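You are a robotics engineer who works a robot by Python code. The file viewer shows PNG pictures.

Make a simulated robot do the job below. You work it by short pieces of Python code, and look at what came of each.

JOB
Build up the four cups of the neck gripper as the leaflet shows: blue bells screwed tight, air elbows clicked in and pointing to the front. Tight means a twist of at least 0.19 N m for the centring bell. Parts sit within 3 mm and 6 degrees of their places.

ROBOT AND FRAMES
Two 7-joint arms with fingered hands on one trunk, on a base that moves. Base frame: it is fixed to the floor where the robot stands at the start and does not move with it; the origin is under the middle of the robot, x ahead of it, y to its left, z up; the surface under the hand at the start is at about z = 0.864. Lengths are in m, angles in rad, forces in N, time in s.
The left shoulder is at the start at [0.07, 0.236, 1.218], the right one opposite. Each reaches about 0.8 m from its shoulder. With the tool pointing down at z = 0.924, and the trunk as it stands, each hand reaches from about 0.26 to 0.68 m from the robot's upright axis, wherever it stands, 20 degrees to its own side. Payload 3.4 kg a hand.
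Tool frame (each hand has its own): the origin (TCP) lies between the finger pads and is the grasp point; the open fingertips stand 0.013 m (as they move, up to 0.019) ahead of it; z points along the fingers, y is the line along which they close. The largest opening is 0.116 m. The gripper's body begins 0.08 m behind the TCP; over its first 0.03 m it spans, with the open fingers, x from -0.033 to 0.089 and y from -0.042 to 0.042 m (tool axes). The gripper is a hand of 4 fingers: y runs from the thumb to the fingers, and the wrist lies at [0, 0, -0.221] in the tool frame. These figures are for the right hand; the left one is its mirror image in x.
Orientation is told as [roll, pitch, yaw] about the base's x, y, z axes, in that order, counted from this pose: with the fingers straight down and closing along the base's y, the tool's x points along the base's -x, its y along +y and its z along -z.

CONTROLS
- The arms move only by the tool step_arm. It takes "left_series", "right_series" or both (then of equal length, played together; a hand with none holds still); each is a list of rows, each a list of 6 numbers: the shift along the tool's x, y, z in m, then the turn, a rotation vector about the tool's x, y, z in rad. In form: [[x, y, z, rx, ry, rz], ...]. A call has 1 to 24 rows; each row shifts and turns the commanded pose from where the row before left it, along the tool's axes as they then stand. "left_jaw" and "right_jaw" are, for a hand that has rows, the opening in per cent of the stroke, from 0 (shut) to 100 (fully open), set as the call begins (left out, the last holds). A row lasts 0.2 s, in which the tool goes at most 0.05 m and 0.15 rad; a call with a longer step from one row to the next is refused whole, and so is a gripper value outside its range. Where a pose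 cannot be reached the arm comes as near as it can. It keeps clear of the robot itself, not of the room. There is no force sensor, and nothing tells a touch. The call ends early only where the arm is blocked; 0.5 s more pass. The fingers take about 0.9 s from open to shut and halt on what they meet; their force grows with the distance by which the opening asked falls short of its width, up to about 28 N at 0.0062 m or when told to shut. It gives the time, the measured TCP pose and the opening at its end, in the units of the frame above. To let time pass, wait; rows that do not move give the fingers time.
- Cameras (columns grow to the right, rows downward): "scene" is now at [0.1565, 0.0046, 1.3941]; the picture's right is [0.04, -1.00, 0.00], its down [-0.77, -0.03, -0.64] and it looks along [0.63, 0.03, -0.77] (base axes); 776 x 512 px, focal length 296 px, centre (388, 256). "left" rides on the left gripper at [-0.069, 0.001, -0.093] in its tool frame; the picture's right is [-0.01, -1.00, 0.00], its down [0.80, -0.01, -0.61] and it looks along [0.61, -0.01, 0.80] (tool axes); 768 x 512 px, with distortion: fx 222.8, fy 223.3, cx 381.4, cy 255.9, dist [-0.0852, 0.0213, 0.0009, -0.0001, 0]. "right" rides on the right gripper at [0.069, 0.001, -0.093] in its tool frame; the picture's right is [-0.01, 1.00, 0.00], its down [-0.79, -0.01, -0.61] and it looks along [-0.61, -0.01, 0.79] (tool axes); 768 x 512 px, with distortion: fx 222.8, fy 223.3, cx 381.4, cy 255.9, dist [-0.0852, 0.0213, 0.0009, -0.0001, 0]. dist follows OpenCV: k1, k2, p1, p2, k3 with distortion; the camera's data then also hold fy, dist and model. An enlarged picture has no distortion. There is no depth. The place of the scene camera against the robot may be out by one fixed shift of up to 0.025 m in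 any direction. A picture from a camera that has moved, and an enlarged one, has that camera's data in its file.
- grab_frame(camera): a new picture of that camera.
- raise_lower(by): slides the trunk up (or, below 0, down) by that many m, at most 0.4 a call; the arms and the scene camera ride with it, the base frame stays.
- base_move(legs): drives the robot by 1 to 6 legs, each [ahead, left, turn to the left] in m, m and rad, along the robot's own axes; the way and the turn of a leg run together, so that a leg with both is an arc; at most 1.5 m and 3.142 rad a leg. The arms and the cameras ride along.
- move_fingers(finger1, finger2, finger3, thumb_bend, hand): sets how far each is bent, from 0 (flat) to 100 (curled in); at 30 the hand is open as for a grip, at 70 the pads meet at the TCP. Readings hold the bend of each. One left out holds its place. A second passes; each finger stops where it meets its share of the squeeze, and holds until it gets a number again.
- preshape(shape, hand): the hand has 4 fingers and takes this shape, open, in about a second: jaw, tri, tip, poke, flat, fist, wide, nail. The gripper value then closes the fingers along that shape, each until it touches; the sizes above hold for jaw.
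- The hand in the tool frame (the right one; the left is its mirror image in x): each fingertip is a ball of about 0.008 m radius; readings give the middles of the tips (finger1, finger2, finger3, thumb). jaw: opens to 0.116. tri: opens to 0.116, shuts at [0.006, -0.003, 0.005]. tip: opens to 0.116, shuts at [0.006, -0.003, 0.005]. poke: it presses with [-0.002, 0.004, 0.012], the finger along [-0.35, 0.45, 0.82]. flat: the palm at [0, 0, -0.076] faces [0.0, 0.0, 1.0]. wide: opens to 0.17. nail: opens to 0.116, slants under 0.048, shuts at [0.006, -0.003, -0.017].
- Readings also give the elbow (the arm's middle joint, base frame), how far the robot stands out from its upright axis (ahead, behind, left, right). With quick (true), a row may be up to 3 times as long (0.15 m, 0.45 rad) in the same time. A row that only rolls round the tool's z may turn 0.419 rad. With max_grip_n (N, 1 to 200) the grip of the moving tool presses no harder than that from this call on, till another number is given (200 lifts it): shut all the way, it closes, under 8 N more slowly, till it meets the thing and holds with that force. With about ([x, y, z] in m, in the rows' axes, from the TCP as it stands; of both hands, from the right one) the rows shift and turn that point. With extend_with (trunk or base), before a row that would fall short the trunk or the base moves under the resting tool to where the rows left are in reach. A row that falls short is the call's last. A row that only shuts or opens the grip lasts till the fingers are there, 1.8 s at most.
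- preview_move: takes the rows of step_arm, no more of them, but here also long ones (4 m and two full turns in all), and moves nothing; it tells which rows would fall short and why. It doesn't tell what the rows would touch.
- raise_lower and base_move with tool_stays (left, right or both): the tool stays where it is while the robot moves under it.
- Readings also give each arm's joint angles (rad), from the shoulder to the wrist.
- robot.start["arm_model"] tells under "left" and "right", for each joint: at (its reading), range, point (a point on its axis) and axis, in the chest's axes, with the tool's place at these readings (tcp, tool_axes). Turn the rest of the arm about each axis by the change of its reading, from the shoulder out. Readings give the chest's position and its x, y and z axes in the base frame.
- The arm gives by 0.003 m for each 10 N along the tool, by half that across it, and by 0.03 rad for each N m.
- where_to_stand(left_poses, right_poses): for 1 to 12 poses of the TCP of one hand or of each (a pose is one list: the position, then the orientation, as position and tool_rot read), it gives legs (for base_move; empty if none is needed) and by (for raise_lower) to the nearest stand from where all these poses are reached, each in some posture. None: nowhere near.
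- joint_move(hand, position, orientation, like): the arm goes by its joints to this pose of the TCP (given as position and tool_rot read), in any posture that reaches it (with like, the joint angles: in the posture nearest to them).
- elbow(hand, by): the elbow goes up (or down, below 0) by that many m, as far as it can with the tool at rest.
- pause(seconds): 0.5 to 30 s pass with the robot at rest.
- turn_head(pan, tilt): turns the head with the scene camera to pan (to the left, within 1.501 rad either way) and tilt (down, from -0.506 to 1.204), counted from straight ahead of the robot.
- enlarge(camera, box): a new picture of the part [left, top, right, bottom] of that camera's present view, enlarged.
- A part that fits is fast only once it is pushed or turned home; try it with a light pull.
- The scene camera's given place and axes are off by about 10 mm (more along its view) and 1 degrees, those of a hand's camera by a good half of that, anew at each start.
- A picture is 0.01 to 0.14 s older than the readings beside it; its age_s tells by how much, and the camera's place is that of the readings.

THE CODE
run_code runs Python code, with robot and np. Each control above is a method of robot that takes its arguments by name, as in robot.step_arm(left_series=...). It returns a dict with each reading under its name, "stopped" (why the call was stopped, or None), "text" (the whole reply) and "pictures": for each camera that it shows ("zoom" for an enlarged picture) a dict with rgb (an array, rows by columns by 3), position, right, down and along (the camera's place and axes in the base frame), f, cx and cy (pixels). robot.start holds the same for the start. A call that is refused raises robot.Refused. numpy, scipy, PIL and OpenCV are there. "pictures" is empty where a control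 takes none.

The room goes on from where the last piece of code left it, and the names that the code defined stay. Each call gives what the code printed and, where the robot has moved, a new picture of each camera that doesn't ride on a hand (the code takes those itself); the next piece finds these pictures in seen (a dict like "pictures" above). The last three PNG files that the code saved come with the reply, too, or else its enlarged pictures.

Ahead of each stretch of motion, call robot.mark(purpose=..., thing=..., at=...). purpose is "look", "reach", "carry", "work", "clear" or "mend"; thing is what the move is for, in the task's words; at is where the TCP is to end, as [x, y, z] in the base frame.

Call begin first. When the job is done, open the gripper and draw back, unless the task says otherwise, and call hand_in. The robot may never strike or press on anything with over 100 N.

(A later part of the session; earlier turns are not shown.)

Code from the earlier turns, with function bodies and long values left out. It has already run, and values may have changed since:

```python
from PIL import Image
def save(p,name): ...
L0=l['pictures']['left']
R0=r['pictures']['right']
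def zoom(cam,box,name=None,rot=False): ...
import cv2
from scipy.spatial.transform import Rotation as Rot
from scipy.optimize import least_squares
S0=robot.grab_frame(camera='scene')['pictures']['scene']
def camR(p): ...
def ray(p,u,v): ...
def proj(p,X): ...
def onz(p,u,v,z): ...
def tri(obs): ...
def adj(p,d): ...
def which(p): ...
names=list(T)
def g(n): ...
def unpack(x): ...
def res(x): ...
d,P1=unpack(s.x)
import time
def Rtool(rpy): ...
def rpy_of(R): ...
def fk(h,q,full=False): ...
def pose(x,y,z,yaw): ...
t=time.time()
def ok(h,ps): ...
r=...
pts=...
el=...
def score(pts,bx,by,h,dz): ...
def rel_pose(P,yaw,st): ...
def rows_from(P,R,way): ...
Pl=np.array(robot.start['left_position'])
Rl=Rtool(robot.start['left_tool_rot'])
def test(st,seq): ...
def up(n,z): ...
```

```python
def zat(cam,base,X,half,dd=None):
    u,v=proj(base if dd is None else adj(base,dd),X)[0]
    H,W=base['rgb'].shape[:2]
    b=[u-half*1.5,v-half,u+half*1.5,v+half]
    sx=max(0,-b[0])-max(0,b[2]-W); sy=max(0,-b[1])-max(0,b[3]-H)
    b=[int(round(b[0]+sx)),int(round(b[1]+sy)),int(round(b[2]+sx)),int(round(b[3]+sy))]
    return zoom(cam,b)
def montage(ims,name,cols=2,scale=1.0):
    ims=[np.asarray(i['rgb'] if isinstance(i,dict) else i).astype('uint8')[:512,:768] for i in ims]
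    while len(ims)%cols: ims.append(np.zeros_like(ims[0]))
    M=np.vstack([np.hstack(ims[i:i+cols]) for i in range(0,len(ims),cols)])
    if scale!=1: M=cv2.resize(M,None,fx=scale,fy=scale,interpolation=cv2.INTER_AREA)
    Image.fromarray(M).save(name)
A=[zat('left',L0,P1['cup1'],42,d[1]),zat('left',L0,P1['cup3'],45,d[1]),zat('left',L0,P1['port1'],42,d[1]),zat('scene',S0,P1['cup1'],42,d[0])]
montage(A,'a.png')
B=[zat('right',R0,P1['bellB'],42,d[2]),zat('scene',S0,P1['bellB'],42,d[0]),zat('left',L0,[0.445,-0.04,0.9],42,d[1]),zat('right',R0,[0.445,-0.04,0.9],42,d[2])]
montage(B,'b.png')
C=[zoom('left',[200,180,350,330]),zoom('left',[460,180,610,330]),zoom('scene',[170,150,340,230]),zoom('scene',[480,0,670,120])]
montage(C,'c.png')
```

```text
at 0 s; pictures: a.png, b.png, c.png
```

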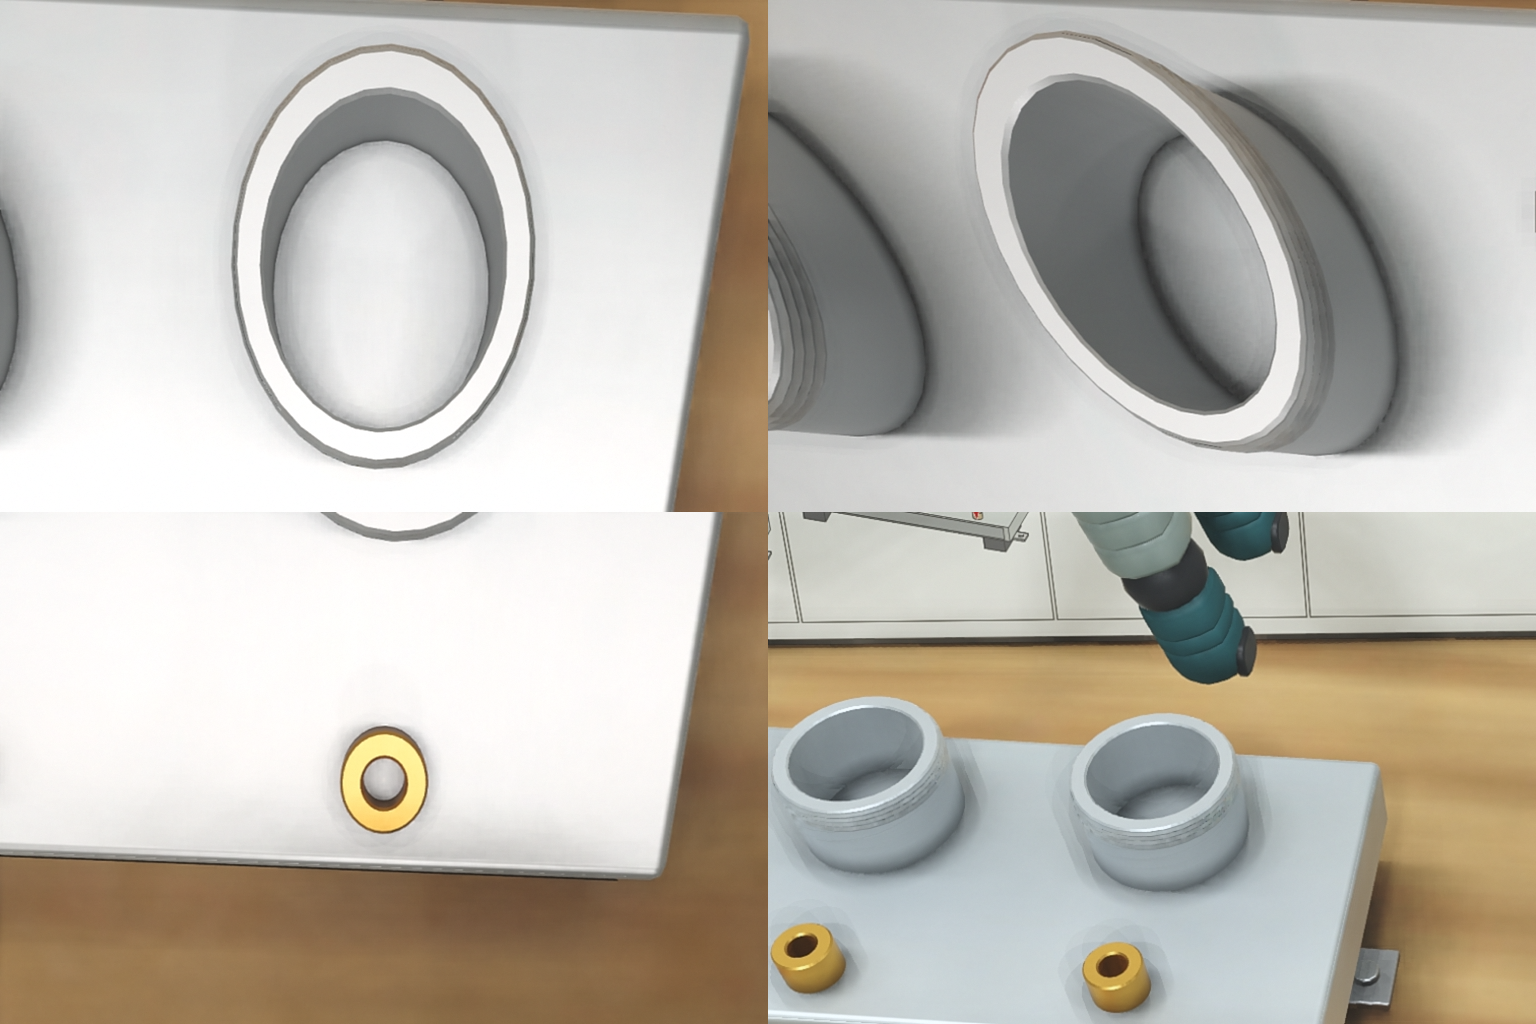

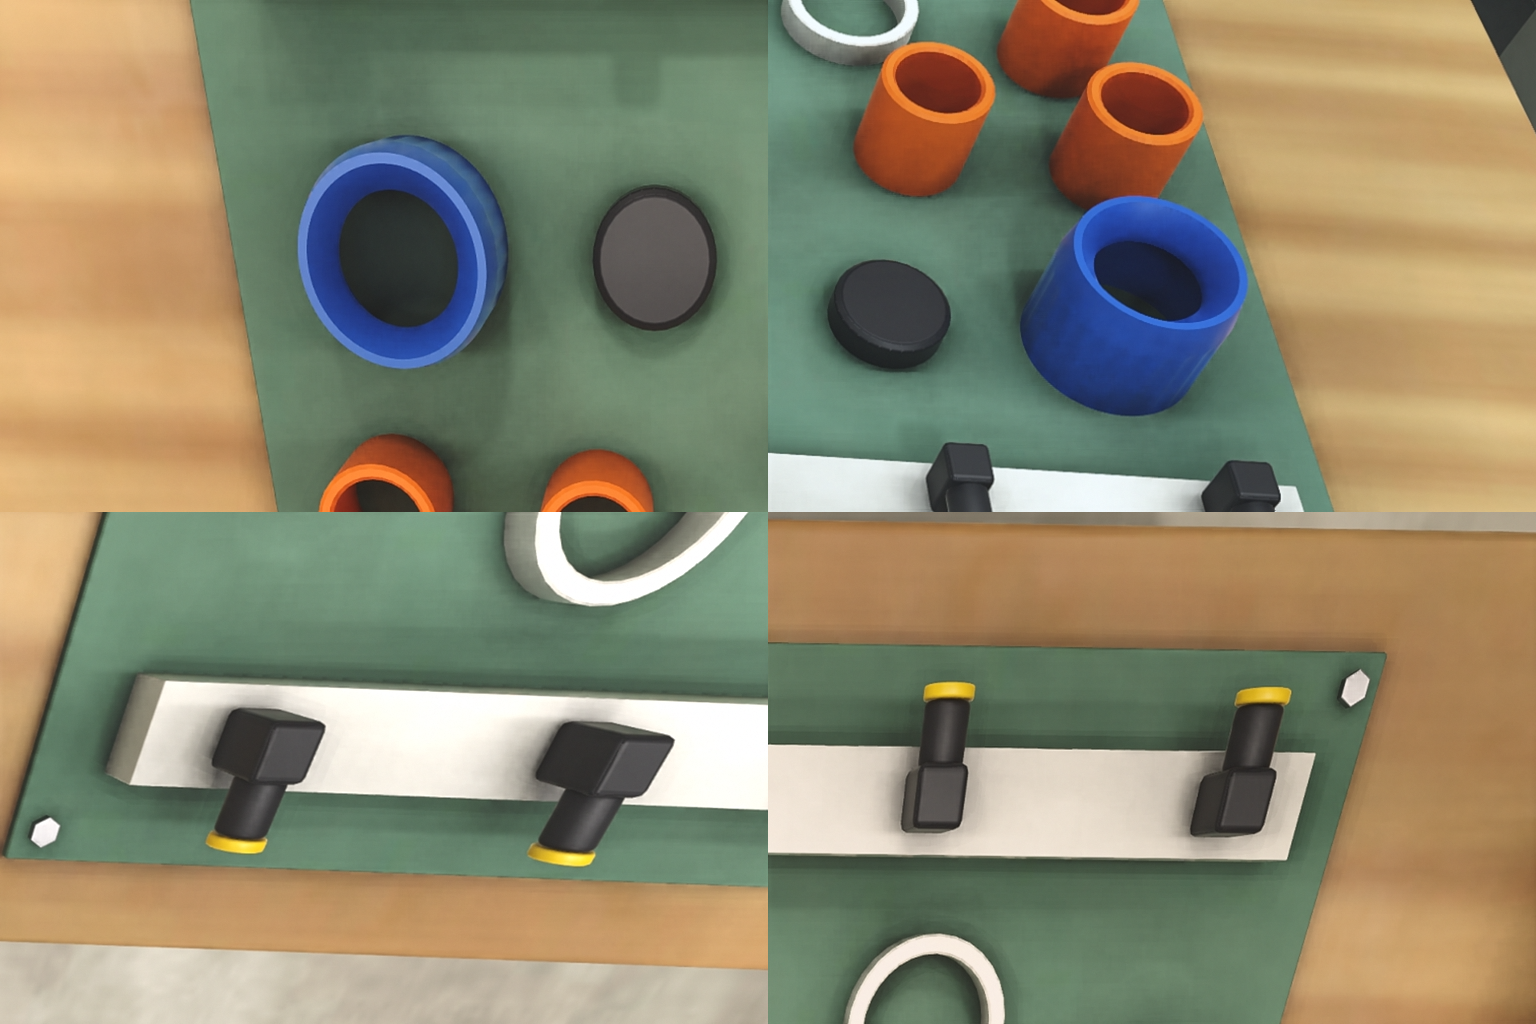

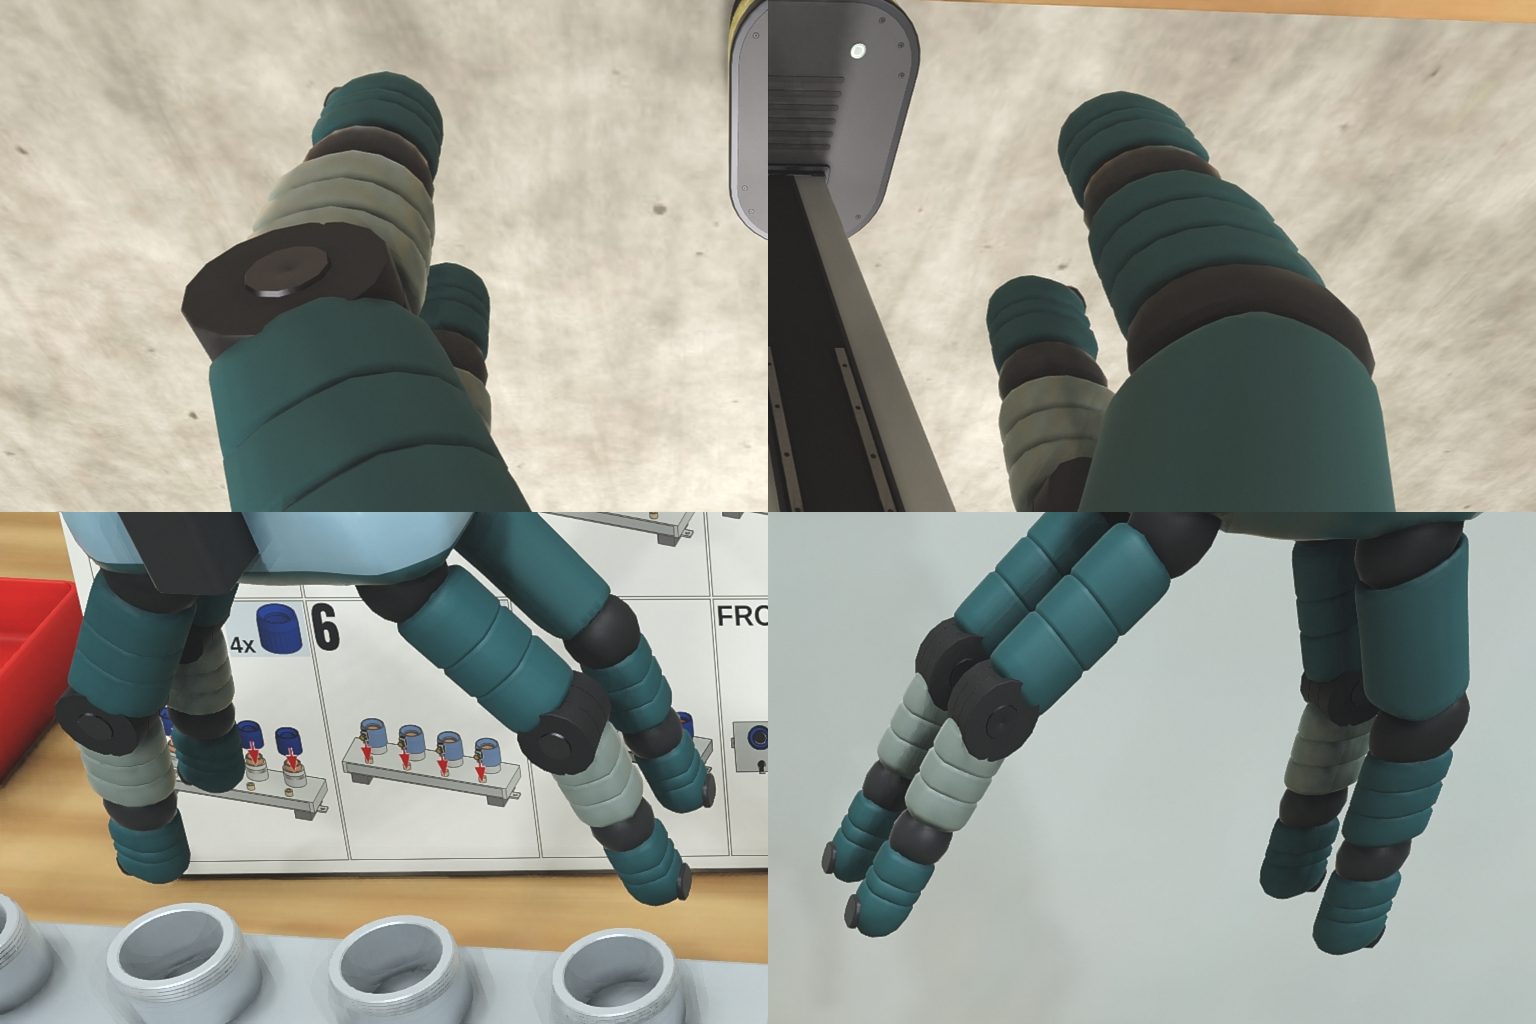

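```python
from scipy.ndimage import map_coordinates, gaussian_filter
def circ(C,r,n=90,ax=None,a=None):
    a=np.linspace(0,2*np.pi,n,endpoint=False) if a is None else a
    L=np.c_[np.cos(a),np.sin(a),0*a]*r
    return np.array(C)+(L if ax is None else L@ax.T)
def lum(im): return im.astype(float)@[0.33,0.34,0.33]
def edges(p,C,r,w,sign=0,chan=None,n=90,ax=None,thr=2.0,mask=None):
    """edge points near the projected circle; sign +1: channel rises outward, -1: falls, 0: any colour edge"""
    im=np.asarray(p['rgb']).astype(float)
    X=circ(C,r,n,ax); U=proj(p,X); t=np.roll(U,-1,0)-np.roll(U,1,0); N=np.c_[t[:,1],-t[:,0]]; N/=np.linalg.norm(N,axis=1)[:,None]
    if np.sum(N*(U-U.mean(0)))<0: N=-N
    s=np.arange(-w-3,w+3.01,0.25); Tn=np.c_[-N[:,1],N[:,0]]
    chs=[im[...,i] for i in range(3)] if sign==0 else [lum(im) if chan is None else im@np.array(chan,float)]
    G=[]
    for c in chs:
        pr=np.mean([map_coordinates(c,[(U[:,1]+k*Tn[:,1])[:,None]+N[:,1:2]*s-0.5,(U[:,0]+k*Tn[:,0])[:,None]+N[:,0:1]*s-0.5],order=1,mode='nearest') for k in(-1.5,0,1.5)],0)
        G.append(gaussian_filter(pr,(0,3.5),order=(0,1))*4)
    G=np.sqrt(np.mean(np.square(G),0)) if sign==0 else G[0]*sign
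    ins=np.abs(s)<=w; out=[];H,W=im.shape[:2]
    for i in range(n):
        if mask is not None and not mask(X[i],U[i]): continue
        if not(w+3<U[i,0]<W-w-3 and w+3<U[i,1]<H-w-3): continue
        gi=G[i]; pk=np.r_[False,(gi[1:-1]>=gi[:-2])&(gi[1:-1]>gi[2:]),False]&ins&(gi>thr)
        if not pk.any(): continue
        j=np.argmax(np.where(pk,gi*(1-0.5*(s/w)**2),-1)); out.append(U[i]+N[i]*s[j])
    return np.array(out).reshape(-1,2)
def rays(p,U):
    U=np.atleast_2d(U)
    if p.get('dist') is not None:
        K=np.array([[p['f'],0,p['cx']],[0,p['fy'],p['cy']],[0,0,1.]]); xy=cv2.undistortPointsIter(U[:,None,:].astype(float),K,np.array(p['dist'],float),None,None,(3,100,1e-10))[:,0]
    else: xy=(U-[p['cx'],p['cy']])/p['f']
    return np.c_[xy,np.ones(len(xy))]@camR(p).T
def cres(p,U,C,r,ax=None):
    """distance of the rays from the circle, m, across the ray"""
    D=rays(p,U); o=np.array(p['position'])-C
    if ax is not None: D=D@ax; o=o@ax
    Q=o+D*(-o[2]/D[:,2])[:,None]; rho=np.hypot(Q[:,0],Q[:,1]); e=Q[:,:2]/rho[:,None]
    return (rho-r)/np.sqrt(1+(np.sum(e*D[:,:2],1)/D[:,2])**2)
def fitc(p,C,r,sign=0,chan=None,ws=(14,7,4,3),fixr=False,mask=None,ax=None,freez=False,thr=2.0):
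    C=np.array(C,float); B=np.eye(3) if ax is None else ax
    for w in ws:
        U=edges(p,C,r,w,sign,chan,mask=mask,ax=ax,thr=thr)
        if len(U)<8: return C,r,U,1
        def mk(x): return (C+B@[x[0],x[1],x[2] if freez else 0], r+(0 if (fixr or freez) else x[2]))
        s=least_squares(lambda x:np.r_[cres(p,U,*mk(x),ax),x[2]*1e-6]/1e-4,[0,0,0.],loss='cauchy',x_scale=1e-3)
        C,r=mk(s.x)
    e=cres(p,U,C,r,ax); k=np.abs(e)<max(3e-4,3*np.median(np.abs(e)))
    return C,r,U[k],float(np.sqrt(np.mean(e[k]**2)))
def draw(p,circs=(),pts=(),lines=()):
    im=np.ascontiguousarray(np.asarray(p['rgb']).astype('uint8')).copy()
    for c in circs:
        col=c[2] if len(c)>2 and c[2] is not None else (255,0,0)
        for u in proj(p,circ(c[0],c[1],60,c[3] if len(c)>3 else None)):
            if np.all(np.abs(u)<3000): cv2.circle(im,(int((u[0]-.5)*16),int((u[1]-.5)*16)),16,col,-1,cv2.LINE_AA,4)
    for u in pts: cv2.circle(im,(int((u[0]-.5)*16),int((u[1]-.5)*16)),14,(0,255,0),-1,cv2.LINE_AA,4)
    for l in lines:
        U=proj(p,np.array(l))-.5; cv2.polylines(im,[np.int32(U*16)],False,(255,0,255),1,cv2.LINE_AA,4)
    return im
a0=adj(A[0],d[1])
def diam(p,z,a,b): return np.linalg.norm(onz(p,*a,z)-onz(p,*b,z))
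zc=P1['cup1'][2]
print('cup outer',diam(a0,zc,(233,262),(535,262)),'flat',diam(a0,zc,(238,262),(530,262)),'inner',diam(a0,zc,(261,262),(507,262)),'floor at .925',diam(a0,0.9254,(275,290),(489,290)))
a2=adj(A[2],d[1]);zp=P1['port1'][2]
print('port',diam(a2,zp,(341,270),(428,270)),diam(a2,zp,(361,270),(407,270)))
b0=adj(B[0],d[2])
print('bell top',diam(b0,.917,(299,255),(486,270)),diam(b0,.917,(307,255),(477,270)),'disc',diam(b0,.88,(593,260),(717,260)),diam(b0,.8814,(600,260),(709,260)))
b1=adj(B[1],d[0])
print('bell bottom',diam(b1,.868,(1022-768,320),(1205-768,360)),'sleeve',diam(b1,.912,(882-768,78),(995-768,90)),'disc',diam(b1,.88,(828-768,310),(951-768,318)))
print('bottoms', onz(b1,1128-768,415,.868),onz(b1,893-768,369,.868),onz(b1,917-768,196,.868))
ST0={}
for n in names:
    k=g(n)
    if k in('cup','port'):
        ST0[n]=[('left',zat('left',L0,P1[n],42,d[1])),('scene',zat('scene',S0,P1[n],42,d[0]))]
        if n[-1] in '12': ST0[n].append(('right',zat('right',R0,P1[n],42,d[2])))
    if k in('bell','slv','ring','disc'):
        ST0[n]=[('right',zat('right',R0,P1[n],42,d[2])),('scene',zat('scene',S0,P1[n],42,d[0]))]
        if n in('ringA','discA','discB'): ST0[n].append(('left',zat('left',L0,P1[n],42,d[1])))
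CI={'scene':0,'left':1,'right':2}
ims=[]
for n,r,sg in(('cup2',0.0195,1),('ringA',0.0235,-1),('slvB',0.0175,-1),('bellA',0.026,-1)):
    for cam,z in ST0[n][:2]:
        q=adj(z,d[CI[cam]]); C,rr,U,e=fitc(q,P1[n],r,sg); print(n,cam,C,rr,len(U),e); ims.append(draw(q,[(C,rr)],U))
montage(ims[:4],'a.png');montage(ims[4:],'b.png')
```

```text
cup outer 0.05008145126218882 flat 0.04842312421271323 inner 0.0407948208439673 floor at .925 0.03996385621283383
port 0.01718603524996116 0.009086904021613029
bell top 0.0531229470260633 0.04827362154655608 disc 0.038649302855842296 0.03386531836364713
bell bottom 0.06049891571740824 sleeve 0.03876150713642251 disc 0.04099727911951299
bottoms [ 0.4923 -0.2536  0.868 ] [ 0.5066 -0.1785  0.868 ] [ 0.5828 -0.2     0.868 ]
cup2 left [0.5362 0.2715 0.9559] 0.020454233304476658 90 3.491897039263452e-05
cup2 scene [0.5368 0.2712 0.9559] 0.019847658380451043 86 0.00010143011876427438
ringA right [ 0.5055 -0.0882  0.882 ] 0.025004994393065933 90 5.083592426932298e-05
ringA scene [ 0.5045 -0.0885  0.882 ] 0.024958824889316354 90 7.946656251352086e-05
slvB right [ 0.5998 -0.1971  0.9122] 0.019363826804879154 90 4.9586399711023783e-05
slvB scene [ 0.5977 -0.1972  0.9122] 0.01937460302959236 85 8.375371486562482e-05
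bellA right [ 0.5948 -0.0308  0.9171] 0.02659591210054331 89 6.839218485090182e-05
bellA scene [ 0.5934 -0.0313  0.9171] 0.026550286170737396 54 8.678328385751282e-05
at 0 s; pictures: a.png, b.png
```

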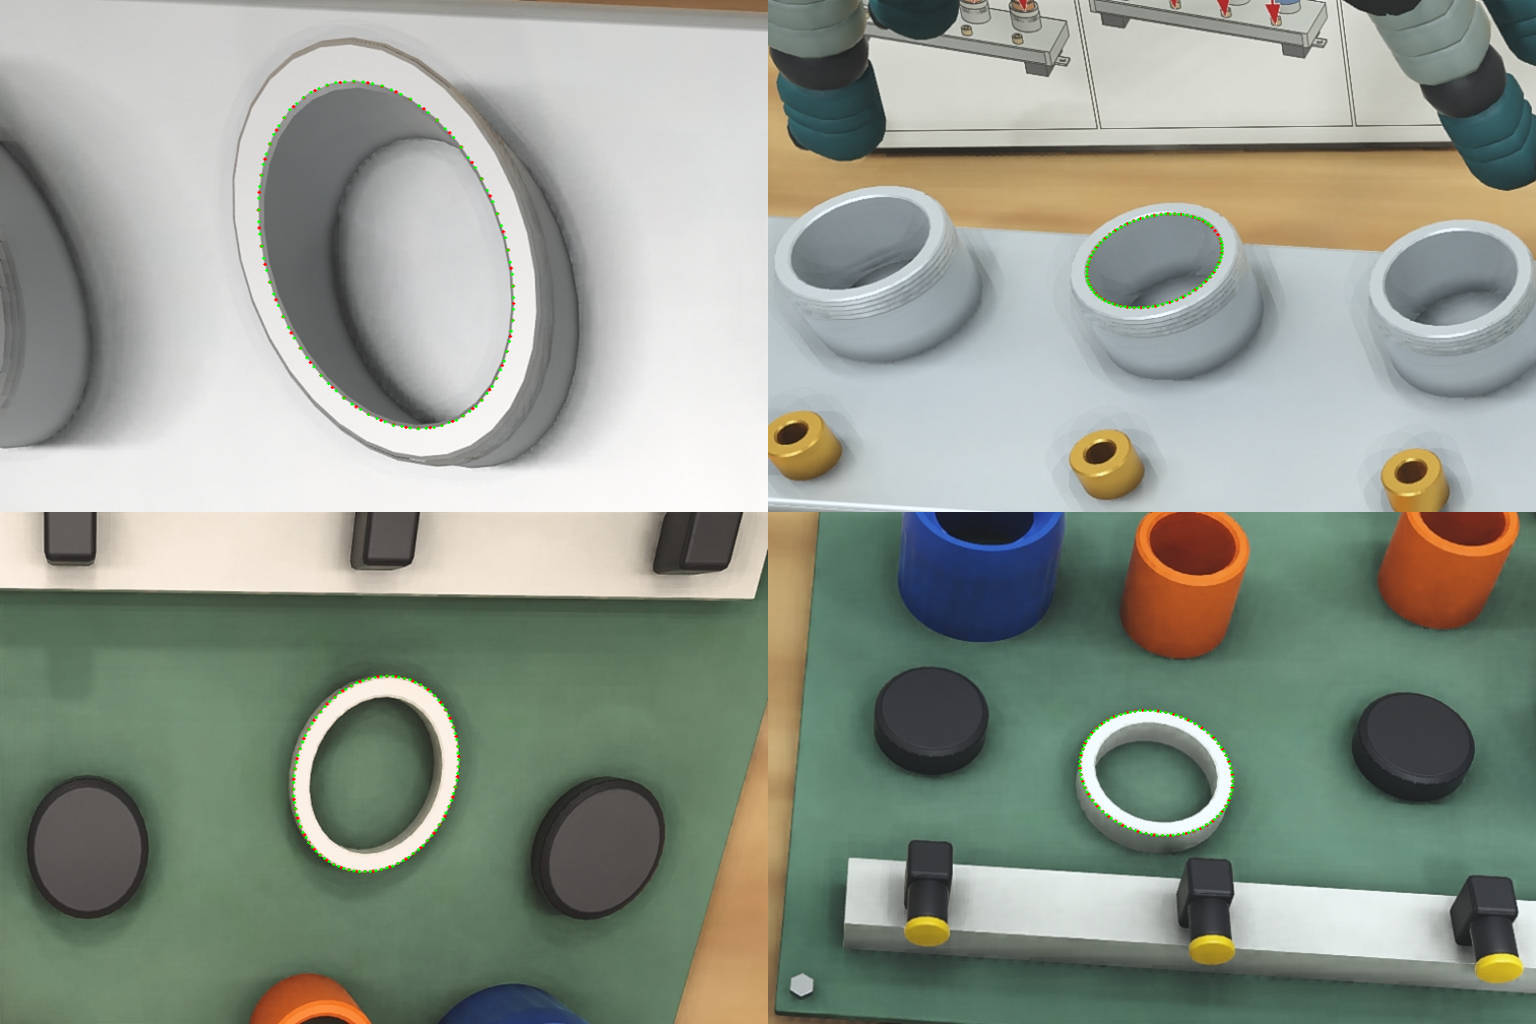

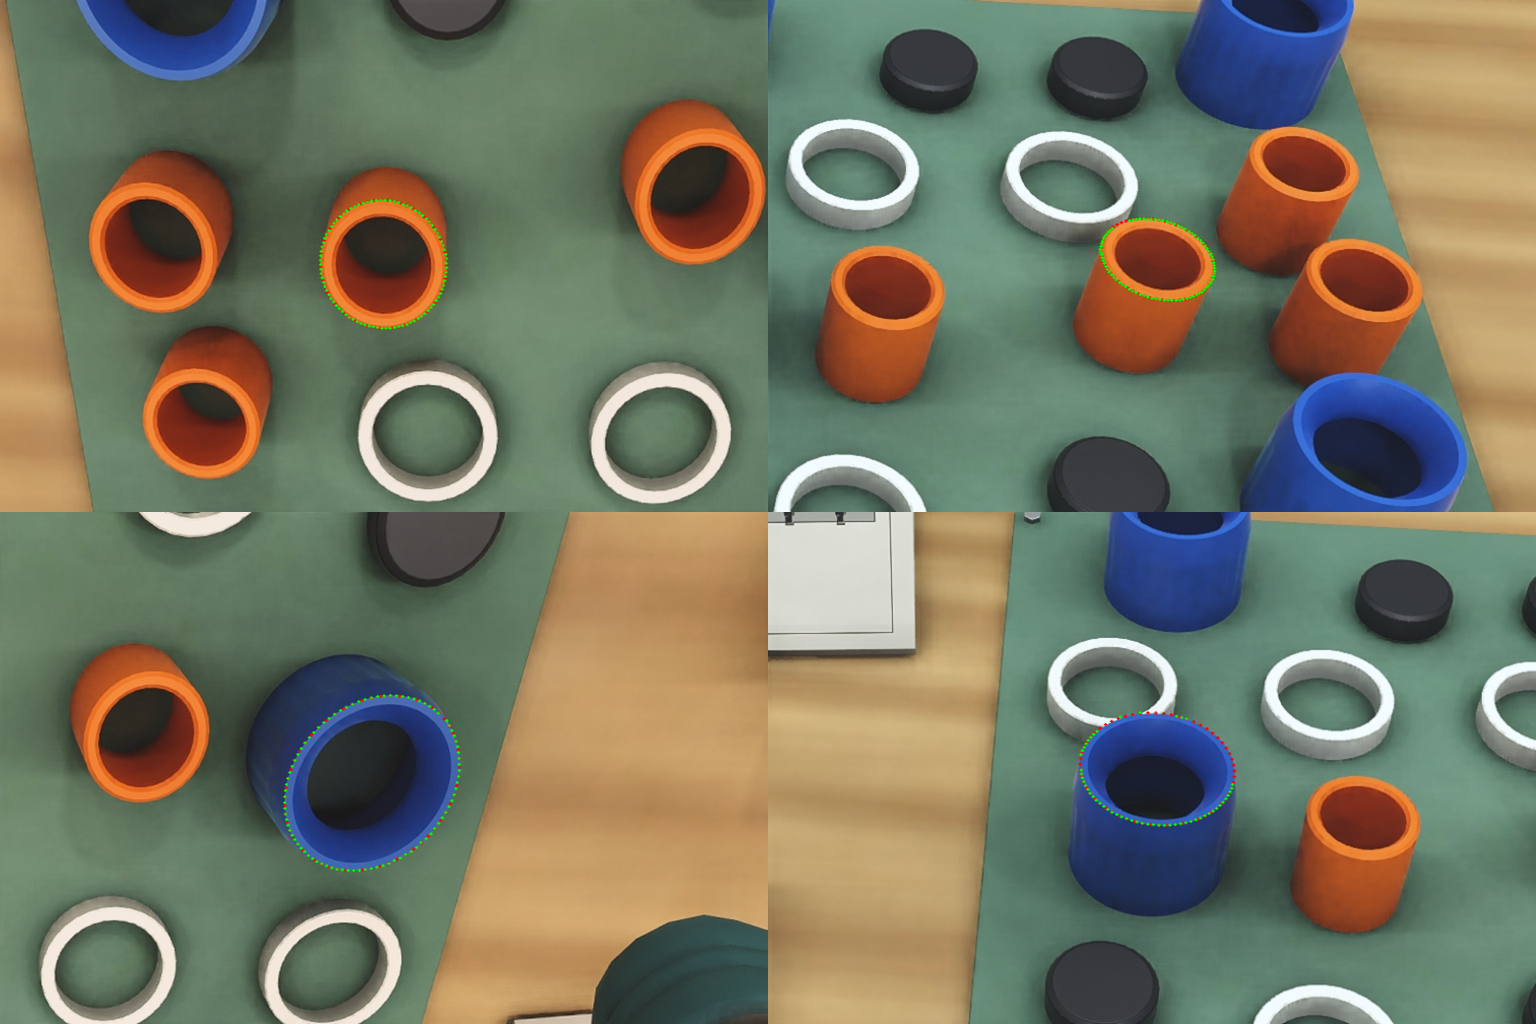

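```python
FT={'cupin':['cup',0.0204,0.9559,1,None],'portin':['port',0.0045,0.9391,1,None],'portout':['port',0.008,0.9391,0,None],
    'ringout':['ring',0.025,0.882,-1,None],'ringin':['ring',0.020,0.882,1,None],'slvout':['slv',0.0193,0.9122,-1,[1,0,-1]],'slvin':['slv',0.0150,0.9122,1,None],
    'bellout':['bell',0.0266,0.9171,-1,[0,0,1]],'disctop':['disc',0.0169,0.8814,-1,None]}
USE=['cupin','portin','ringout','ringin','slvout','bellout','disctop']
OBS=[]; POS={n:P1[n][:2].copy() for n in names if g(n) in('cup','port','ring','slv','bell','disc')}
DC={'scene':d[0].copy(),'left':d[1].copy(),'right':d[2].copy()}
def meta(p): return {k:v for k,v in p.items() if k!='rgb'}
def collect(cam,z,n,stn,fts=None,ws=(14,7,4,3),add=True,C0=None):
    out=[]
    for f in (fts or USE):
        k,r,zz,sg,ch=FT[f]
        if k!=g(n): continue
        q=adj(z,DC[cam]); C,rr,U,e=fitc(q,np.r_[POS[n] if C0 is None else C0,zz],r,sg,ch,ws=ws)
        good=len(U)>=40 and e<1.5e-4 and abs(rr-r)<0.0006
        out.append((f,C,rr,U,e,good))
        if good and add: OBS.append(dict(cam=cam,stn=stn,p=meta(z),U=U[::3],n=n,f=f))
    return out
for n,l in ST0.items():
    for cam,z in l:
        if cam!='left' and g(n) in('cup','disc') and cam=='scene': continue
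        for f,C,rr,U,e,good in collect(cam,z,n,'0'+cam): print(n,cam,f,C[:2]-POS[n],round(rr,4),len(U),round(e*1e3,3),good)
```

```text
cup1 left cupin [-0.0016  0.0001] 0.0205 90 0.031 True
cup1 right cupin [0.0014 0.0003] 0.0206 80 0.057 True
cup2 left cupin [-0.0016  0.0002] 0.0205 90 0.034 True
cup2 right cupin [ 0.0013 -0.0002] 0.0199 90 0.101 True
cup3 left cupin [-0.0016  0.0005] 0.0204 85 0.041 True
cup4 left cupin [-0.0017  0.    ] 0.0198 89 0.066 False
port1 left portin [-0.0015 -0.0001] 0.0047 90 0.005 True
port1 scene portin [-0.001   0.0003] 0.0042 70 0.094 True
port1 right portin [0.0007 0.0006] 0.0047 90 0.016 True
port2 left portin [-0.0014  0.0003] 0.0047 90 0.024 True
port2 scene portin [-0.0009  0.0007] 0.0041 72 0.097 True
port2 right portin [0.0009 0.0005] 0.0042 80 0.081 True
port3 left portin [-0.0009  0.0004] 0.0047 90 0.021 True
port3 scene portin [-0.0002  0.0005] 0.0041 79 0.087 True
port4 left portin [-0.0006  0.0005] 0.0047 87 0.026 True
port4 scene portin [0.0001 0.0004] 0.0041 78 0.091 True
bellA right bellout [0.0016 0.001 ] 0.0266 89 0.045 True
bellA scene bellout [0.0003 0.0005] 0.0266 82 0.115 True
bellB right bellout [ 0.0001 -0.0003] 0.0267 88 0.042 True
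bellB scene bellout [-0.0009 -0.0008] 0.0267 90 0.079 True
bellC right bellout [0.0022 0.001 ] 0.0266 88 0.077 True
bellC scene bellout [ 0.0004 -0.0001] 0.0266 77 0.099 True
bellD right bellout [0.0026 0.0005] 0.0268 87 0.098 True
bellD scene bellout [ 0.0009 -0.001 ] 0.0269 84 0.089 True
slvA right slvout [-0.0001 -0.    ] 0.0193 86 0.043 True
slvA scene slvout [-0.0022  0.    ] 0.0193 88 0.079 True
slvB right slvout [ 0.0005 -0.0004] 0.0194 87 0.047 True
slvB scene slvout [-0.0016 -0.0006] 0.0194 86 0.088 True
slvC right slvout [ 0.0002 -0.0001] 0.0194 87 0.058 True
slvC scene slvout [-0.0018 -0.0004] 0.0194 88 0.091 True
slvD right slvout [0.001  0.0009] 0.0194 85 0.057 True
slvD scene slvout [-0.0011  0.0002] 0.0194 85 0.11 True
ringA right ringout [ 0.0002 -0.    ] 0.025 90 0.052 True
ringA right ringin [ 0.0002 -0.    ] 0.02 90 0.041 True
ringA scene ringout [-0.0007 -0.0004] 0.025 90 0.078 True
ringA scene ringin [-0.0007 -0.0004] 0.02 90 0.053 True
ringA left ringout [-0.0015 -0.0006] 0.0249 90 0.06 True
ringA left ringin [-0.0015 -0.0006] 0.0199 90 0.047 True
ringB right ringout [0.001  0.0004] 0.0249 90 0.066 True
ringB right ringin [0.001  0.0004] 0.02 90 0.042 True
ringB scene ringout [-0.0006 -0.0005] 0.0249 77 0.089 True
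ringB scene ringin [-0.0006 -0.0005] 0.0199 83 0.086 True
ringC right ringout [ 0.0015 -0.    ] 0.0249 90 0.056 True
ringC right ringin [ 0.0015 -0.    ] 0.02 90 0.048 True
ringC scene ringout [ 0.     -0.0009] 0.025 90 0.09 True
ringC scene ringin [ 0.     -0.0008] 0.0199 90 0.067 True
ringD right ringout [0.0008 0.0006] 0.025 90 0.067 True
ringD right ringin [0.0008 0.0006] 0.02 90 0.051 True
ringD scene ringout [-0.0006 -0.0005] 0.025 90 0.101 True
ringD scene ringin [-0.0006 -0.0005] 0.0199 90 0.069 True
discA right disctop [0.0007 0.0014] 0.0168 90 0.028 True
discA left disctop [-0.0014 -0.002 ] 0.0168 90 0.054 True
discB right disctop [0.0003 0.0004] 0.0169 90 0.035 True
discB left disctop [-0.0016 -0.0014] 0.0186 55 0.113 False
discC right disctop [0.0012 0.0005] 0.0182 64 0.109 False
discD right disctop [0.0013 0.0006] 0.0181 61 0.131 False
at 0 s; pictures: none, as the robot has not moved
```

```python
FT['cupin'][1]=0.0205; FT['portin'][1]=0.0047; FT['disctop'][1]=0.0168
def collect(cam,z,n,stn,fts=None,ws=(14,7,4,3),add=True,C0=None,tol=0.0003):
    out=[]
    for f in (fts or USE):
        k,r,zz,sg,ch=FT[f]
        if k!=g(n): continue
        q=adj(z,DC[cam]); C,rr,U,e=fitc(q,np.r_[POS[n] if C0 is None else C0,zz],r,sg,ch,ws=ws)
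        good=len(U)>=40 and e<1.3e-4 and abs(rr-r)<tol
        out.append((f,C,rr,U,e,good))
        if good and add: OBS.append(dict(cam=cam,stn=stn,p=meta(z),U=U[::4],n=n,f=f))
    return out
OBS=[]
for n,l in ST0.items():
    for cam,z in l:
        if g(n) in('cup','disc','port') and cam=='scene': continue
        collect(cam,z,n,'0'+cam)
        if g(n)=='port' and cam=='left': pass
def BA(obs=None,sig=2e-4,sp=3e-4,sr=1.2e-3,extra=None,verbose=True,apply=True):
    obs=OBS if obs is None else obs
    cams=sorted({o['cam'] for o in obs}); stns=sorted({o['stn'] for o in obs}); ns=sorted({o['n'] for o in obs}); fs=sorted({o['f'] for o in obs}); ks=sorted({FT[f][0] for f in fs})
    idx={};x0=[]
    def add(k,v): idx[k]=slice(len(x0),len(x0)+len(v)); x0.extend(v)
    for c in cams: add(('c',c),DC[c])
    for s_ in stns: add(('s',s_),np.zeros(6))
    for n in ns: add(('n',n),POS[n])
    for f in fs: add(('r',f),[FT[f][1]])
    for k in ks: add(('z',k),[[FT[f][2] for f in fs if FT[f][0]==k][0]])
    add('odo',[0,0,0]); x0=np.array(x0)
    pre=[]
    for o in obs:
        R=camR(o['p']); pre.append((R,np.array(o['p']['position']),rays(o['p'],o['U'])@R))
    def one(i,x):
        o=obs[i];R,t,Dc=pre[i]; dd=x[idx['c',o['cam']]]+x[idx['s',o['stn']]]
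        R2=R@Rot.from_rotvec(dd[3:]).as_matrix(); t2=t+R@dd[:3]
        if o['stn'][0]=='0':
            od=x[idx['odo']]; Rz=Rot.from_rotvec([0,0,od[2]]).as_matrix(); R2=Rz@R2; t2=Rz@t2+[od[0],od[1],0]
        D=Dc@R2.T; oo=t2-np.r_[x[idx['n',o['n']]],x[idx['z',FT[o['f']][0]]]]
        Q=oo+D*(-oo[2]/D[:,2])[:,None]; rho=np.hypot(Q[:,0],Q[:,1]); e=Q[:,:2]/rho[:,None]
        return (rho-x[idx['r',o['f']]])/np.sqrt(1+(np.sum(e*D[:,:2],1)/D[:,2])**2)/sig
    def pri(x):
        r=[]
        for c in cams: r+=list(x[idx['c',c]]/(np.r_[[0.015]*3,[0.015]*3] if c=='scene' else np.r_[[0.004]*3,[0.007]*3]))
        for s_ in stns: r+=list(x[idx['s',s_]]/np.r_[[sp]*3,[sr]*3])
        r+=list(x[idx['odo']]/0.003)
        if extra: r+=list(extra(x,idx))
        return np.array(r)
    x=x0.copy()
    for it in range(6):
        H=np.zeros((len(x),len(x)));b=np.zeros(len(x));es=[]
        for i,o in enumerate(obs):
            cols=np.concatenate([np.arange(len(x))[idx[k]] for k in[('c',o['cam']),('s',o['stn']),('n',o['n']),('r',o['f']),('z',FT[o['f']][0]),'odo']])
            r0=one(i,x); J=np.zeros((len(r0),len(cols)))
            for j,c in enumerate(cols): x[c]+=1e-6; J[:,j]=(one(i,x)-r0)/1e-6; x[c]-=1e-6
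            w=1/(1+(r0/2)**2) if it>1 else np.ones(len(r0))
            H[np.ix_(cols,cols)]+=J.T@(J*w[:,None]); b[cols]+=J.T@(w*r0); es.append(np.sqrt(np.mean(r0**2))*sig)
        r0=pri(x);J=np.zeros((len(r0),len(x)))
        for c in range(len(x)): x[c]+=1e-6; J[:,c]=(pri(x)-r0)/1e-6; x[c]-=1e-6
        H+=J.T@J;b+=J.T@r0; x-=np.linalg.solve(H,b)
    sd=np.sqrt(np.diag(np.linalg.inv(H)))
    if verbose:
        for c in cams: print(c,x[idx['c',c]],'+-',sd[idx['c',c]])
        print('z',{k:(round(float(x[idx['z',k]][0]),4),round(float(sd[idx['z',k]][0]),4)) for k in ks}); print('r',{f:round(float(x[idx['r',f]][0]),5) for f in fs})
        print('odo',x[idx['odo']],'rms mm',round(np.mean(es)*1e3,3),'worst',[(obs[i]['stn'],obs[i]['n'],obs[i]['f'],round(es[i]*1e3,2)) for i in np.argsort(es)[-3:]])
    if apply:
        for c in cams: DC[c]=x[idx['c',c]].copy()
        for n in ns: POS[n]=x[idx['n',n]].copy()
        for f in FT:
            if f in fs: FT[f][1]=float(x[idx['r',f]][0])
            if FT[f][0] in ks: FT[f][2]=float(x[idx['z',FT[f][0]]][0])
    return x,idx,sd
x,idx,sd=BA()
for n in POS: print(n,POS[n])
```

```text
left [ 0.0017  0.003  -0.0027  0.0024 -0.0058 -0.0078] +- [0.0038 0.0028 0.0029 0.0037 0.0036 0.0041]
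right [ 0.0009 -0.0012  0.0014 -0.0015  0.0006  0.0028] +- [0.0038 0.0029 0.0028 0.0017 0.003  0.0038]
scene [-0.0106  0.01    0.0299 -0.0105  0.0138 -0.0106] +- [0.0032 0.0039 0.0048 0.0013 0.0032 0.0037]
z {'bell': (0.9243, 0.0058), 'cup': (1.2247, 0.0036), 'disc': (0.8921, 0.0062), 'port': (0.9455, 0.0056), 'ring': (0.8899, 0.0063), 'slv': (0.9181, 0.0059)}
r {'bellout': 0.02606, 'cupin': 0.0, 'disctop': 0.01633, 'portin': 0.00465, 'ringin': 0.01952, 'ringout': 0.02439, 'slvout': 0.01895}
odo [-0.  0.  0.] rms mm 0.051 worst [('0scene', 'bellC', 'bellout', np.float64(0.1)), ('0right', 'bellD', 'bellout', np.float64(0.12)), ('0scene', 'slvD', 'slvout', np.float64(0.13))]
cup1 [0.5016 0.1813]
cup2 [0.5016 0.1813]
cup3 [0.5016 0.1813]
cup4 [0.5416 0.4543]
port1 [0.4729 0.1793]
port2 [0.475  0.2702]
port3 [0.477  0.3611]
port4 [0.4789 0.452 ]
bellA [ 0.5909 -0.0287]
bellB [ 0.5176 -0.2438]
bellC [ 0.737  -0.0407]
bellD [ 0.7347 -0.2628]
slvA [ 0.5777 -0.0978]
slvB [ 0.596  -0.1911]
slvC [ 0.5902 -0.2595]
slvD [ 0.6459 -0.2522]
ringA [ 0.5038 -0.0847]
ringB [ 0.6678 -0.0158]
ringC [ 0.6659 -0.0976]
ringD [ 0.664  -0.1793]
discA [ 0.5235 -0.0125]
discB [ 0.5213 -0.1708]
discC [ 0.7322 -0.1379]
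discD [ 0.7317 -0.2066]
at 0 s; pictures: none, as the robot has not moved
```

```python
def BA(obs=None,sig=7e-4,sp=3e-4,sr=1.2e-3,extra=None,verbose=True,apply=True):
    obs=OBS if obs is None else obs
    cams=sorted({o['cam'] for o in obs}); stns=sorted({o['stn'] for o in obs}); ns=sorted({o['n'] for o in obs}); fs=sorted({o['f'] for o in obs}); ks=sorted({FT[f][0] for f in fs})
    idx={};x0=[]
    def add(k,v): idx[k]=slice(len(x0),len(x0)+len(v)); x0.extend(v)
    for c in cams: add(('c',c),DC[c])
    for s_ in stns: add(('s',s_),np.zeros(6))
    for n in ns: add(('n',n),POS[n])
    for f in fs: add(('r',f),[FT[f][1]])
    for k in ks: add(('z',k),[[FT[f][2] for f in fs if FT[f][0]==k][0]])
    add('odo',[0,0,0]); x0=np.array(x0)
    pre=[]
    for o in obs:
        R=camR(o['p']); pre.append((R,np.array(o['p']['position']),rays(o['p'],o['U'])@R))
    def one(i,x):
        o=obs[i];R,t,Dc=pre[i]; dd=x[idx['c',o['cam']]]+x[idx['s',o['stn']]]
        R2=R@Rot.from_rotvec(dd[3:]).as_matrix(); t2=t+R@dd[:3]
        if o['stn'][0]=='0':
            od=x[idx['odo']]; Rz=Rot.from_rotvec([0,0,od[2]]).as_matrix(); R2=Rz@R2; t2=Rz@t2+[od[0],od[1],0]
        D=Dc@R2.T; oo=t2-np.r_[x[idx['n',o['n']]],x[idx['z',FT[o['f']][0]]]]
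        Q=oo+D*(-oo[2]/D[:,2])[:,None]; rho=np.hypot(Q[:,0],Q[:,1]); e=Q[:,:2]/rho[:,None]
        return (rho-x[idx['r',o['f']]])/np.sqrt(1+(np.sum(e*D[:,:2],1)/D[:,2])**2)/np.linalg.norm(oo)/sig
    def pri(x):
        r=[]
        for c in cams: r+=list(x[idx['c',c]]/(np.r_[[0.015]*3,[0.015]*3] if c=='scene' else np.r_[[0.004]*3,[0.007]*3]))
        for s_ in stns: r+=list(x[idx['s',s_]]/np.r_[[sp]*3,[sr]*3])
        r+=list(x[idx['odo']]/0.003)
        for k in ks: r+=list((x[idx['z',k]]-x0[idx['z',k]])/0.03)
        if extra: r+=list(extra(x,idx))
        return np.array(r)
    x=x0.copy()
    for it in range(6):
        H=np.zeros((len(x),len(x)));b=np.zeros(len(x));es=[]
        for i,o in enumerate(obs):
            cols=np.concatenate([np.arange(len(x))[idx[k]] for k in[('c',o['cam']),('s',o['stn']),('n',o['n']),('r',o['f']),('z',FT[o['f']][0]),'odo']])
            r0=one(i,x); J=np.zeros((len(r0),len(cols)))
            for j,c in enumerate(cols): x[c]+=1e-6; J[:,j]=(one(i,x)-r0)/1e-6; x[c]-=1e-6
            w=1/(1+(r0/2)**2) if it>1 else np.ones(len(r0))
            H[np.ix_(cols,cols)]+=J.T@(J*w[:,None]); b[cols]+=J.T@(w*r0); es.append(np.sqrt(np.mean(r0**2))*sig)
        r0=pri(x);J=np.zeros((len(r0),len(x)))
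        for c in range(len(x)): x[c]+=1e-6; J[:,c]=(pri(x)-r0)/1e-6; x[c]-=1e-6
        H+=J.T@J;b+=J.T@r0; x-=np.linalg.solve(H,b)
    sd=np.sqrt(np.diag(np.linalg.inv(H)))
    if verbose:
        for c in cams: print(c,x[idx['c',c]],'+-',sd[idx['c',c]])
        print('z',{k:(round(float(x[idx['z',k]][0]),4),round(float(sd[idx['z',k]][0]),4)) for k in ks}); print('r',{f:round(float(x[idx['r',f]][0]),5) for f in fs})
        print('odo',x[idx['odo']],'rms mrad',round(np.mean(es)*1e3,3),'worst',[(obs[i]['stn'],obs[i]['n'],obs[i]['f'],round(float(es[i])*1e3,2)) for i in np.argsort(es)[-3:]])
    if apply:
        for c in cams: DC[c]=x[idx['c',c]].copy()
        for n in ns: POS[n]=x[idx['n',n]].copy()
        for f in FT:
            if f in fs: FT[f][1]=float(x[idx['r',f]][0])
            if FT[f][0] in ks: FT[f][2]=float(x[idx['z',FT[f][0]]][0])
    return x,idx,sd
for i in '1234': POS['cup'+i]=P1['cup'+i][:2]+[-0.001,-0.001]
FT['cupin'][1:3]=[0.0203,0.961]
x,idx,sd=BA()
for n in POS: print(n,POS[n],end='; ')
def sphere_pts(p,C,r,n=40):
    o=np.array(p['position']);v=C-o;D=np.linalg.norm(v);v=v/D; a=np.cross(v,[0.3,0.5,0.1]);a/=np.linalg.norm(a);b=np.cross(v,a)
    t=np.linspace(0,2*np.pi,n,endpoint=False); rr=r*np.sqrt(1-(r/D)**2)
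    return proj(p,C-v*r*r/D+rr*(np.outer(np.cos(t),a)+np.outer(np.sin(t),b)))
nom=np.array([[-0.019,0.066,0.005],[0.019,0.066,0.005],[0.019,-0.066,0.005],[-0.019,-0.066,0.005]])
FL=[zoom('left',[215,190,345,300]),zoom('left',[465,190,595,300])]
ims=[]
for z in FL:
    ims.append(draw(z,pts=np.vstack([sphere_pts(z,Pl+Rl@t,0.008) for t in nom])))
FS=zoom('scene',[180,170,330,230])
q=adj(FS,DC['scene']);ims.append(draw(q,pts=np.vstack([sphere_pts(q,Pl+Rl@t,0.008) for t in nom])))
Pr=np.array(robot.start['right_position']);Rr=Rtool(robot.start['right_tool_rot'])
FS2=zoom('scene',[485,50,645,120]);q=adj(FS2,DC['scene']);ims.append(draw(q,pts=np.vstack([sphere_pts(q,Pr+Rr@t,0.008) for t in nom])))
montage(ims,'a.png')
```

```text
left [-0.0007  0.0023 -0.0026  0.0019 -0.0054 -0.0076] +- [0.0037 0.0029 0.0029 0.0041 0.0035 0.004 ]
right [-0.0015 -0.0008  0.0007 -0.0013  0.0004  0.0028] +- [0.0037 0.003  0.0029 0.0022 0.0032 0.0039]
scene [-0.0109  0.0123  0.0261 -0.0105  0.0138 -0.0106] +- [0.0033 0.0038 0.0048 0.0016 0.0033 0.0038]
z {'bell': (0.9199, 0.0054), 'cup': (0.961, 0.03), 'disc': (0.8872, 0.0058), 'port': (0.9414, 0.0052), 'ring': (0.885, 0.0058), 'slv': (0.9136, 0.0055)}
r {'bellout': 0.0264, 'cupin': 0.02021, 'disctop': 0.01655, 'portin': 0.00471, 'ringin': 0.01979, 'ringout': 0.02472, 'slvout': 0.0192}
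odo [-0.  0.  0.] rms mrad 0.103 worst [('0right', 'slvA', 'slvout', 0.15), ('0scene', 'slvD', 'slvout', 0.19), ('0right', 'bellD', 'bellout', 0.26)]
cup1 [0.5347 0.1803]; cup2 [0.5367 0.2713]; cup3 [0.5387 0.3622]; cup4 [0.5406 0.4533]; port1 [0.4728 0.1816]; port2 [0.4749 0.2736]; port3 [0.4769 0.3656]; port4 [0.4789 0.4576]; bellA [ 0.5923 -0.0292]; bellB [ 0.5181 -0.2472]; bellC [ 0.7403 -0.0414]; bellD [ 0.7381 -0.2665]; slvA [ 0.5789 -0.0993]; slvB [ 0.5975 -0.1938]; slvC [ 0.5916 -0.2632]; slvD [ 0.6481 -0.2557]; ringA [ 0.504 -0.086]; ringB [ 0.6703 -0.0162]; ringC [ 0.6683 -0.0991]; ringD [ 0.6665 -0.1819]; discA [ 0.524  -0.0128]; discB [ 0.5218 -0.1733]; discC [ 0.7322 -0.1379]; discD [ 0.7317 -0.2066];
at 0 s; pictures: a.png
```

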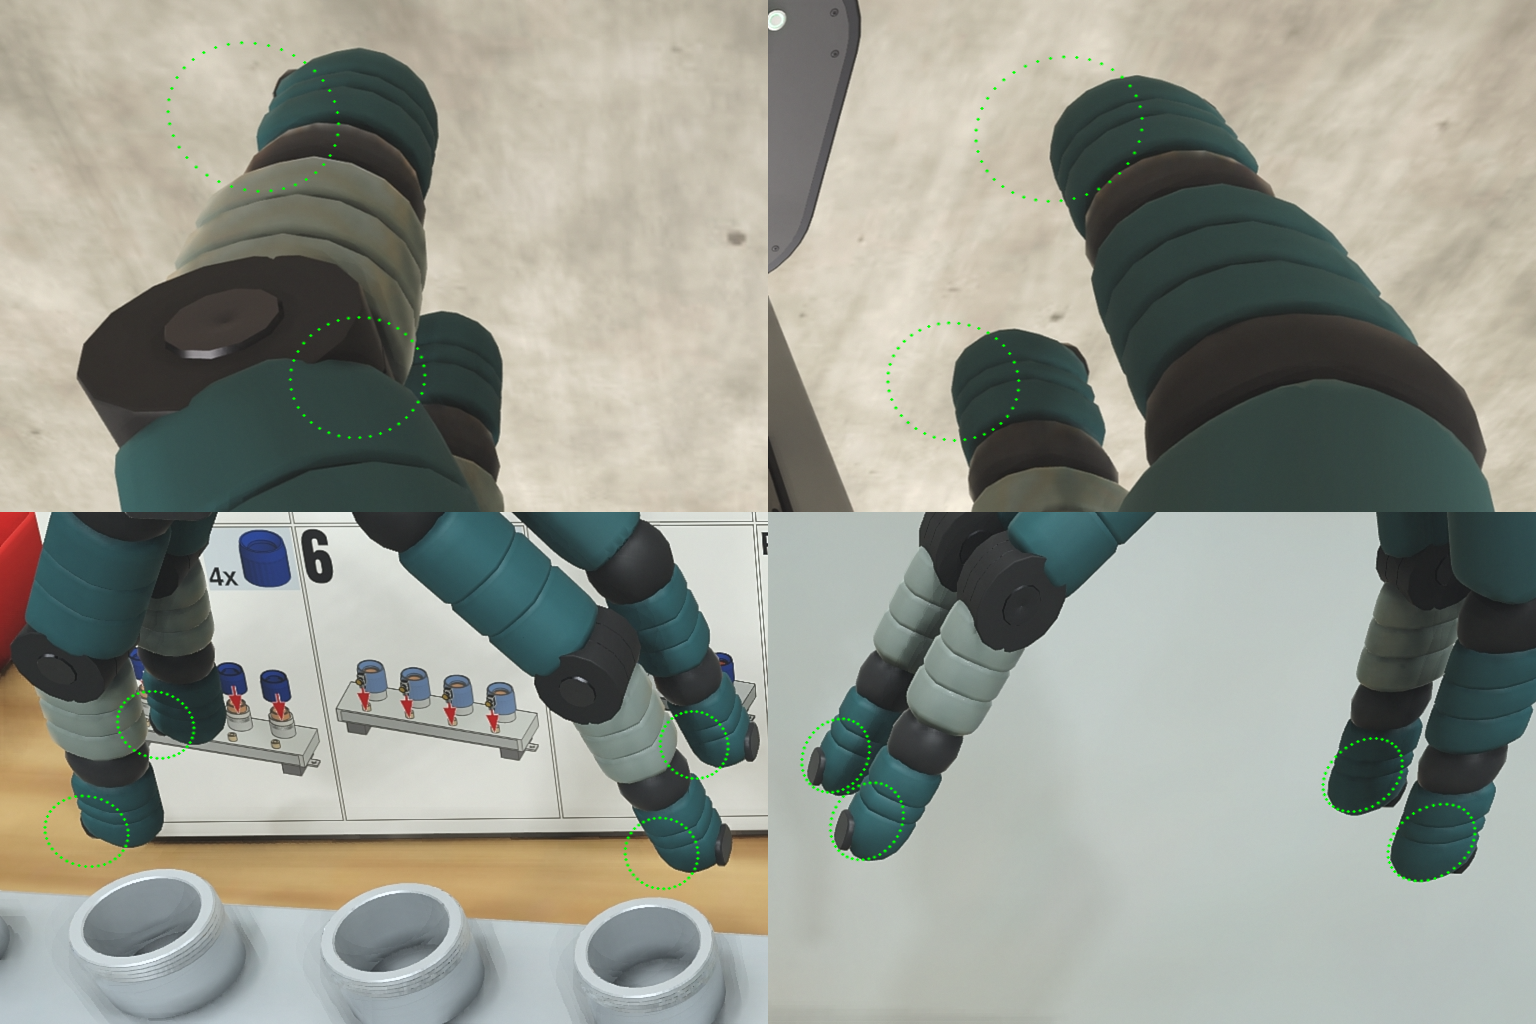

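```python
def fit_tip(z,C,uguess,tipdir,ws=(14,8,5,4),span=75):
    """fit the end cap of a fingertip; returns pixel of the ball centre"""
    o=np.array(z['position']); D=np.linalg.norm(C-o); im=np.asarray(z['rgb']).astype(float); uc=np.array(uguess,float)
    du=proj(z,C+0.003*tipdir)[0]-proj(z,C)[0]; du/=np.linalg.norm(du)
    for w in ws:
        Cc=o+ray(z,*uc)[1]*D; U=sphere_pts(z,Cc,0.008,72); N=U-uc; N/=np.linalg.norm(N,axis=1)[:,None]; k=N@du>np.cos(np.radians(span)); U=U[k];N=N[k]
        s=np.arange(-w-3,w+3.01,.25)
        G=np.sqrt(np.mean([gaussian_filter(map_coordinates(im[...,c],[U[:,1:2]+N[:,1:2]*s-.5,U[:,0:1]+N[:,0:1]*s-.5],order=1,mode='nearest'),(0,4),order=(0,1))**2 for c in range(3)],0))
        G[:,np.abs(s)>w]=0; E=U+N*s[np.argmax(G,1)][:,None]; Dr=rays(z,E);Dr/=np.linalg.norm(Dr,axis=1)[:,None]
        uc=least_squares(lambda u:(np.arccos(Dr@ray(z,*u)[1])-np.arcsin(0.008/D))*z['f'],uc,loss='cauchy').x
    return uc,E
TIPS=[];ims=[]
dn=np.array([0,0,-1.])
for z,lst in((FL[0],[(0,(99,6)),(1,(77,-6))]),(FL[1],[(3,(75,19)),(2,(64,7))])):
    pts=[]
    for i,off in lst:
        C=Pl+Rl@nom[i]; uc,E=fit_tip(z,C,proj(z,C)[0]+off,dn,span=60); TIPS.append(('left',meta(z),C,uc,None)); pts+=list(E)+[uc]
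    ims.append(draw(z,pts=pts))
nomR=nom*[-1,1,1]
FR=[zoom('right',[200,190,330,300]),zoom('right',[450,190,580,300])]
for z in FR: ims.append(draw(z,pts=np.vstack([sphere_pts(z,Pr+Rr@t,0.008) for t in nomR])))
montage(ims,'a.png')
```

```text
at 0 s; pictures: a.png
```

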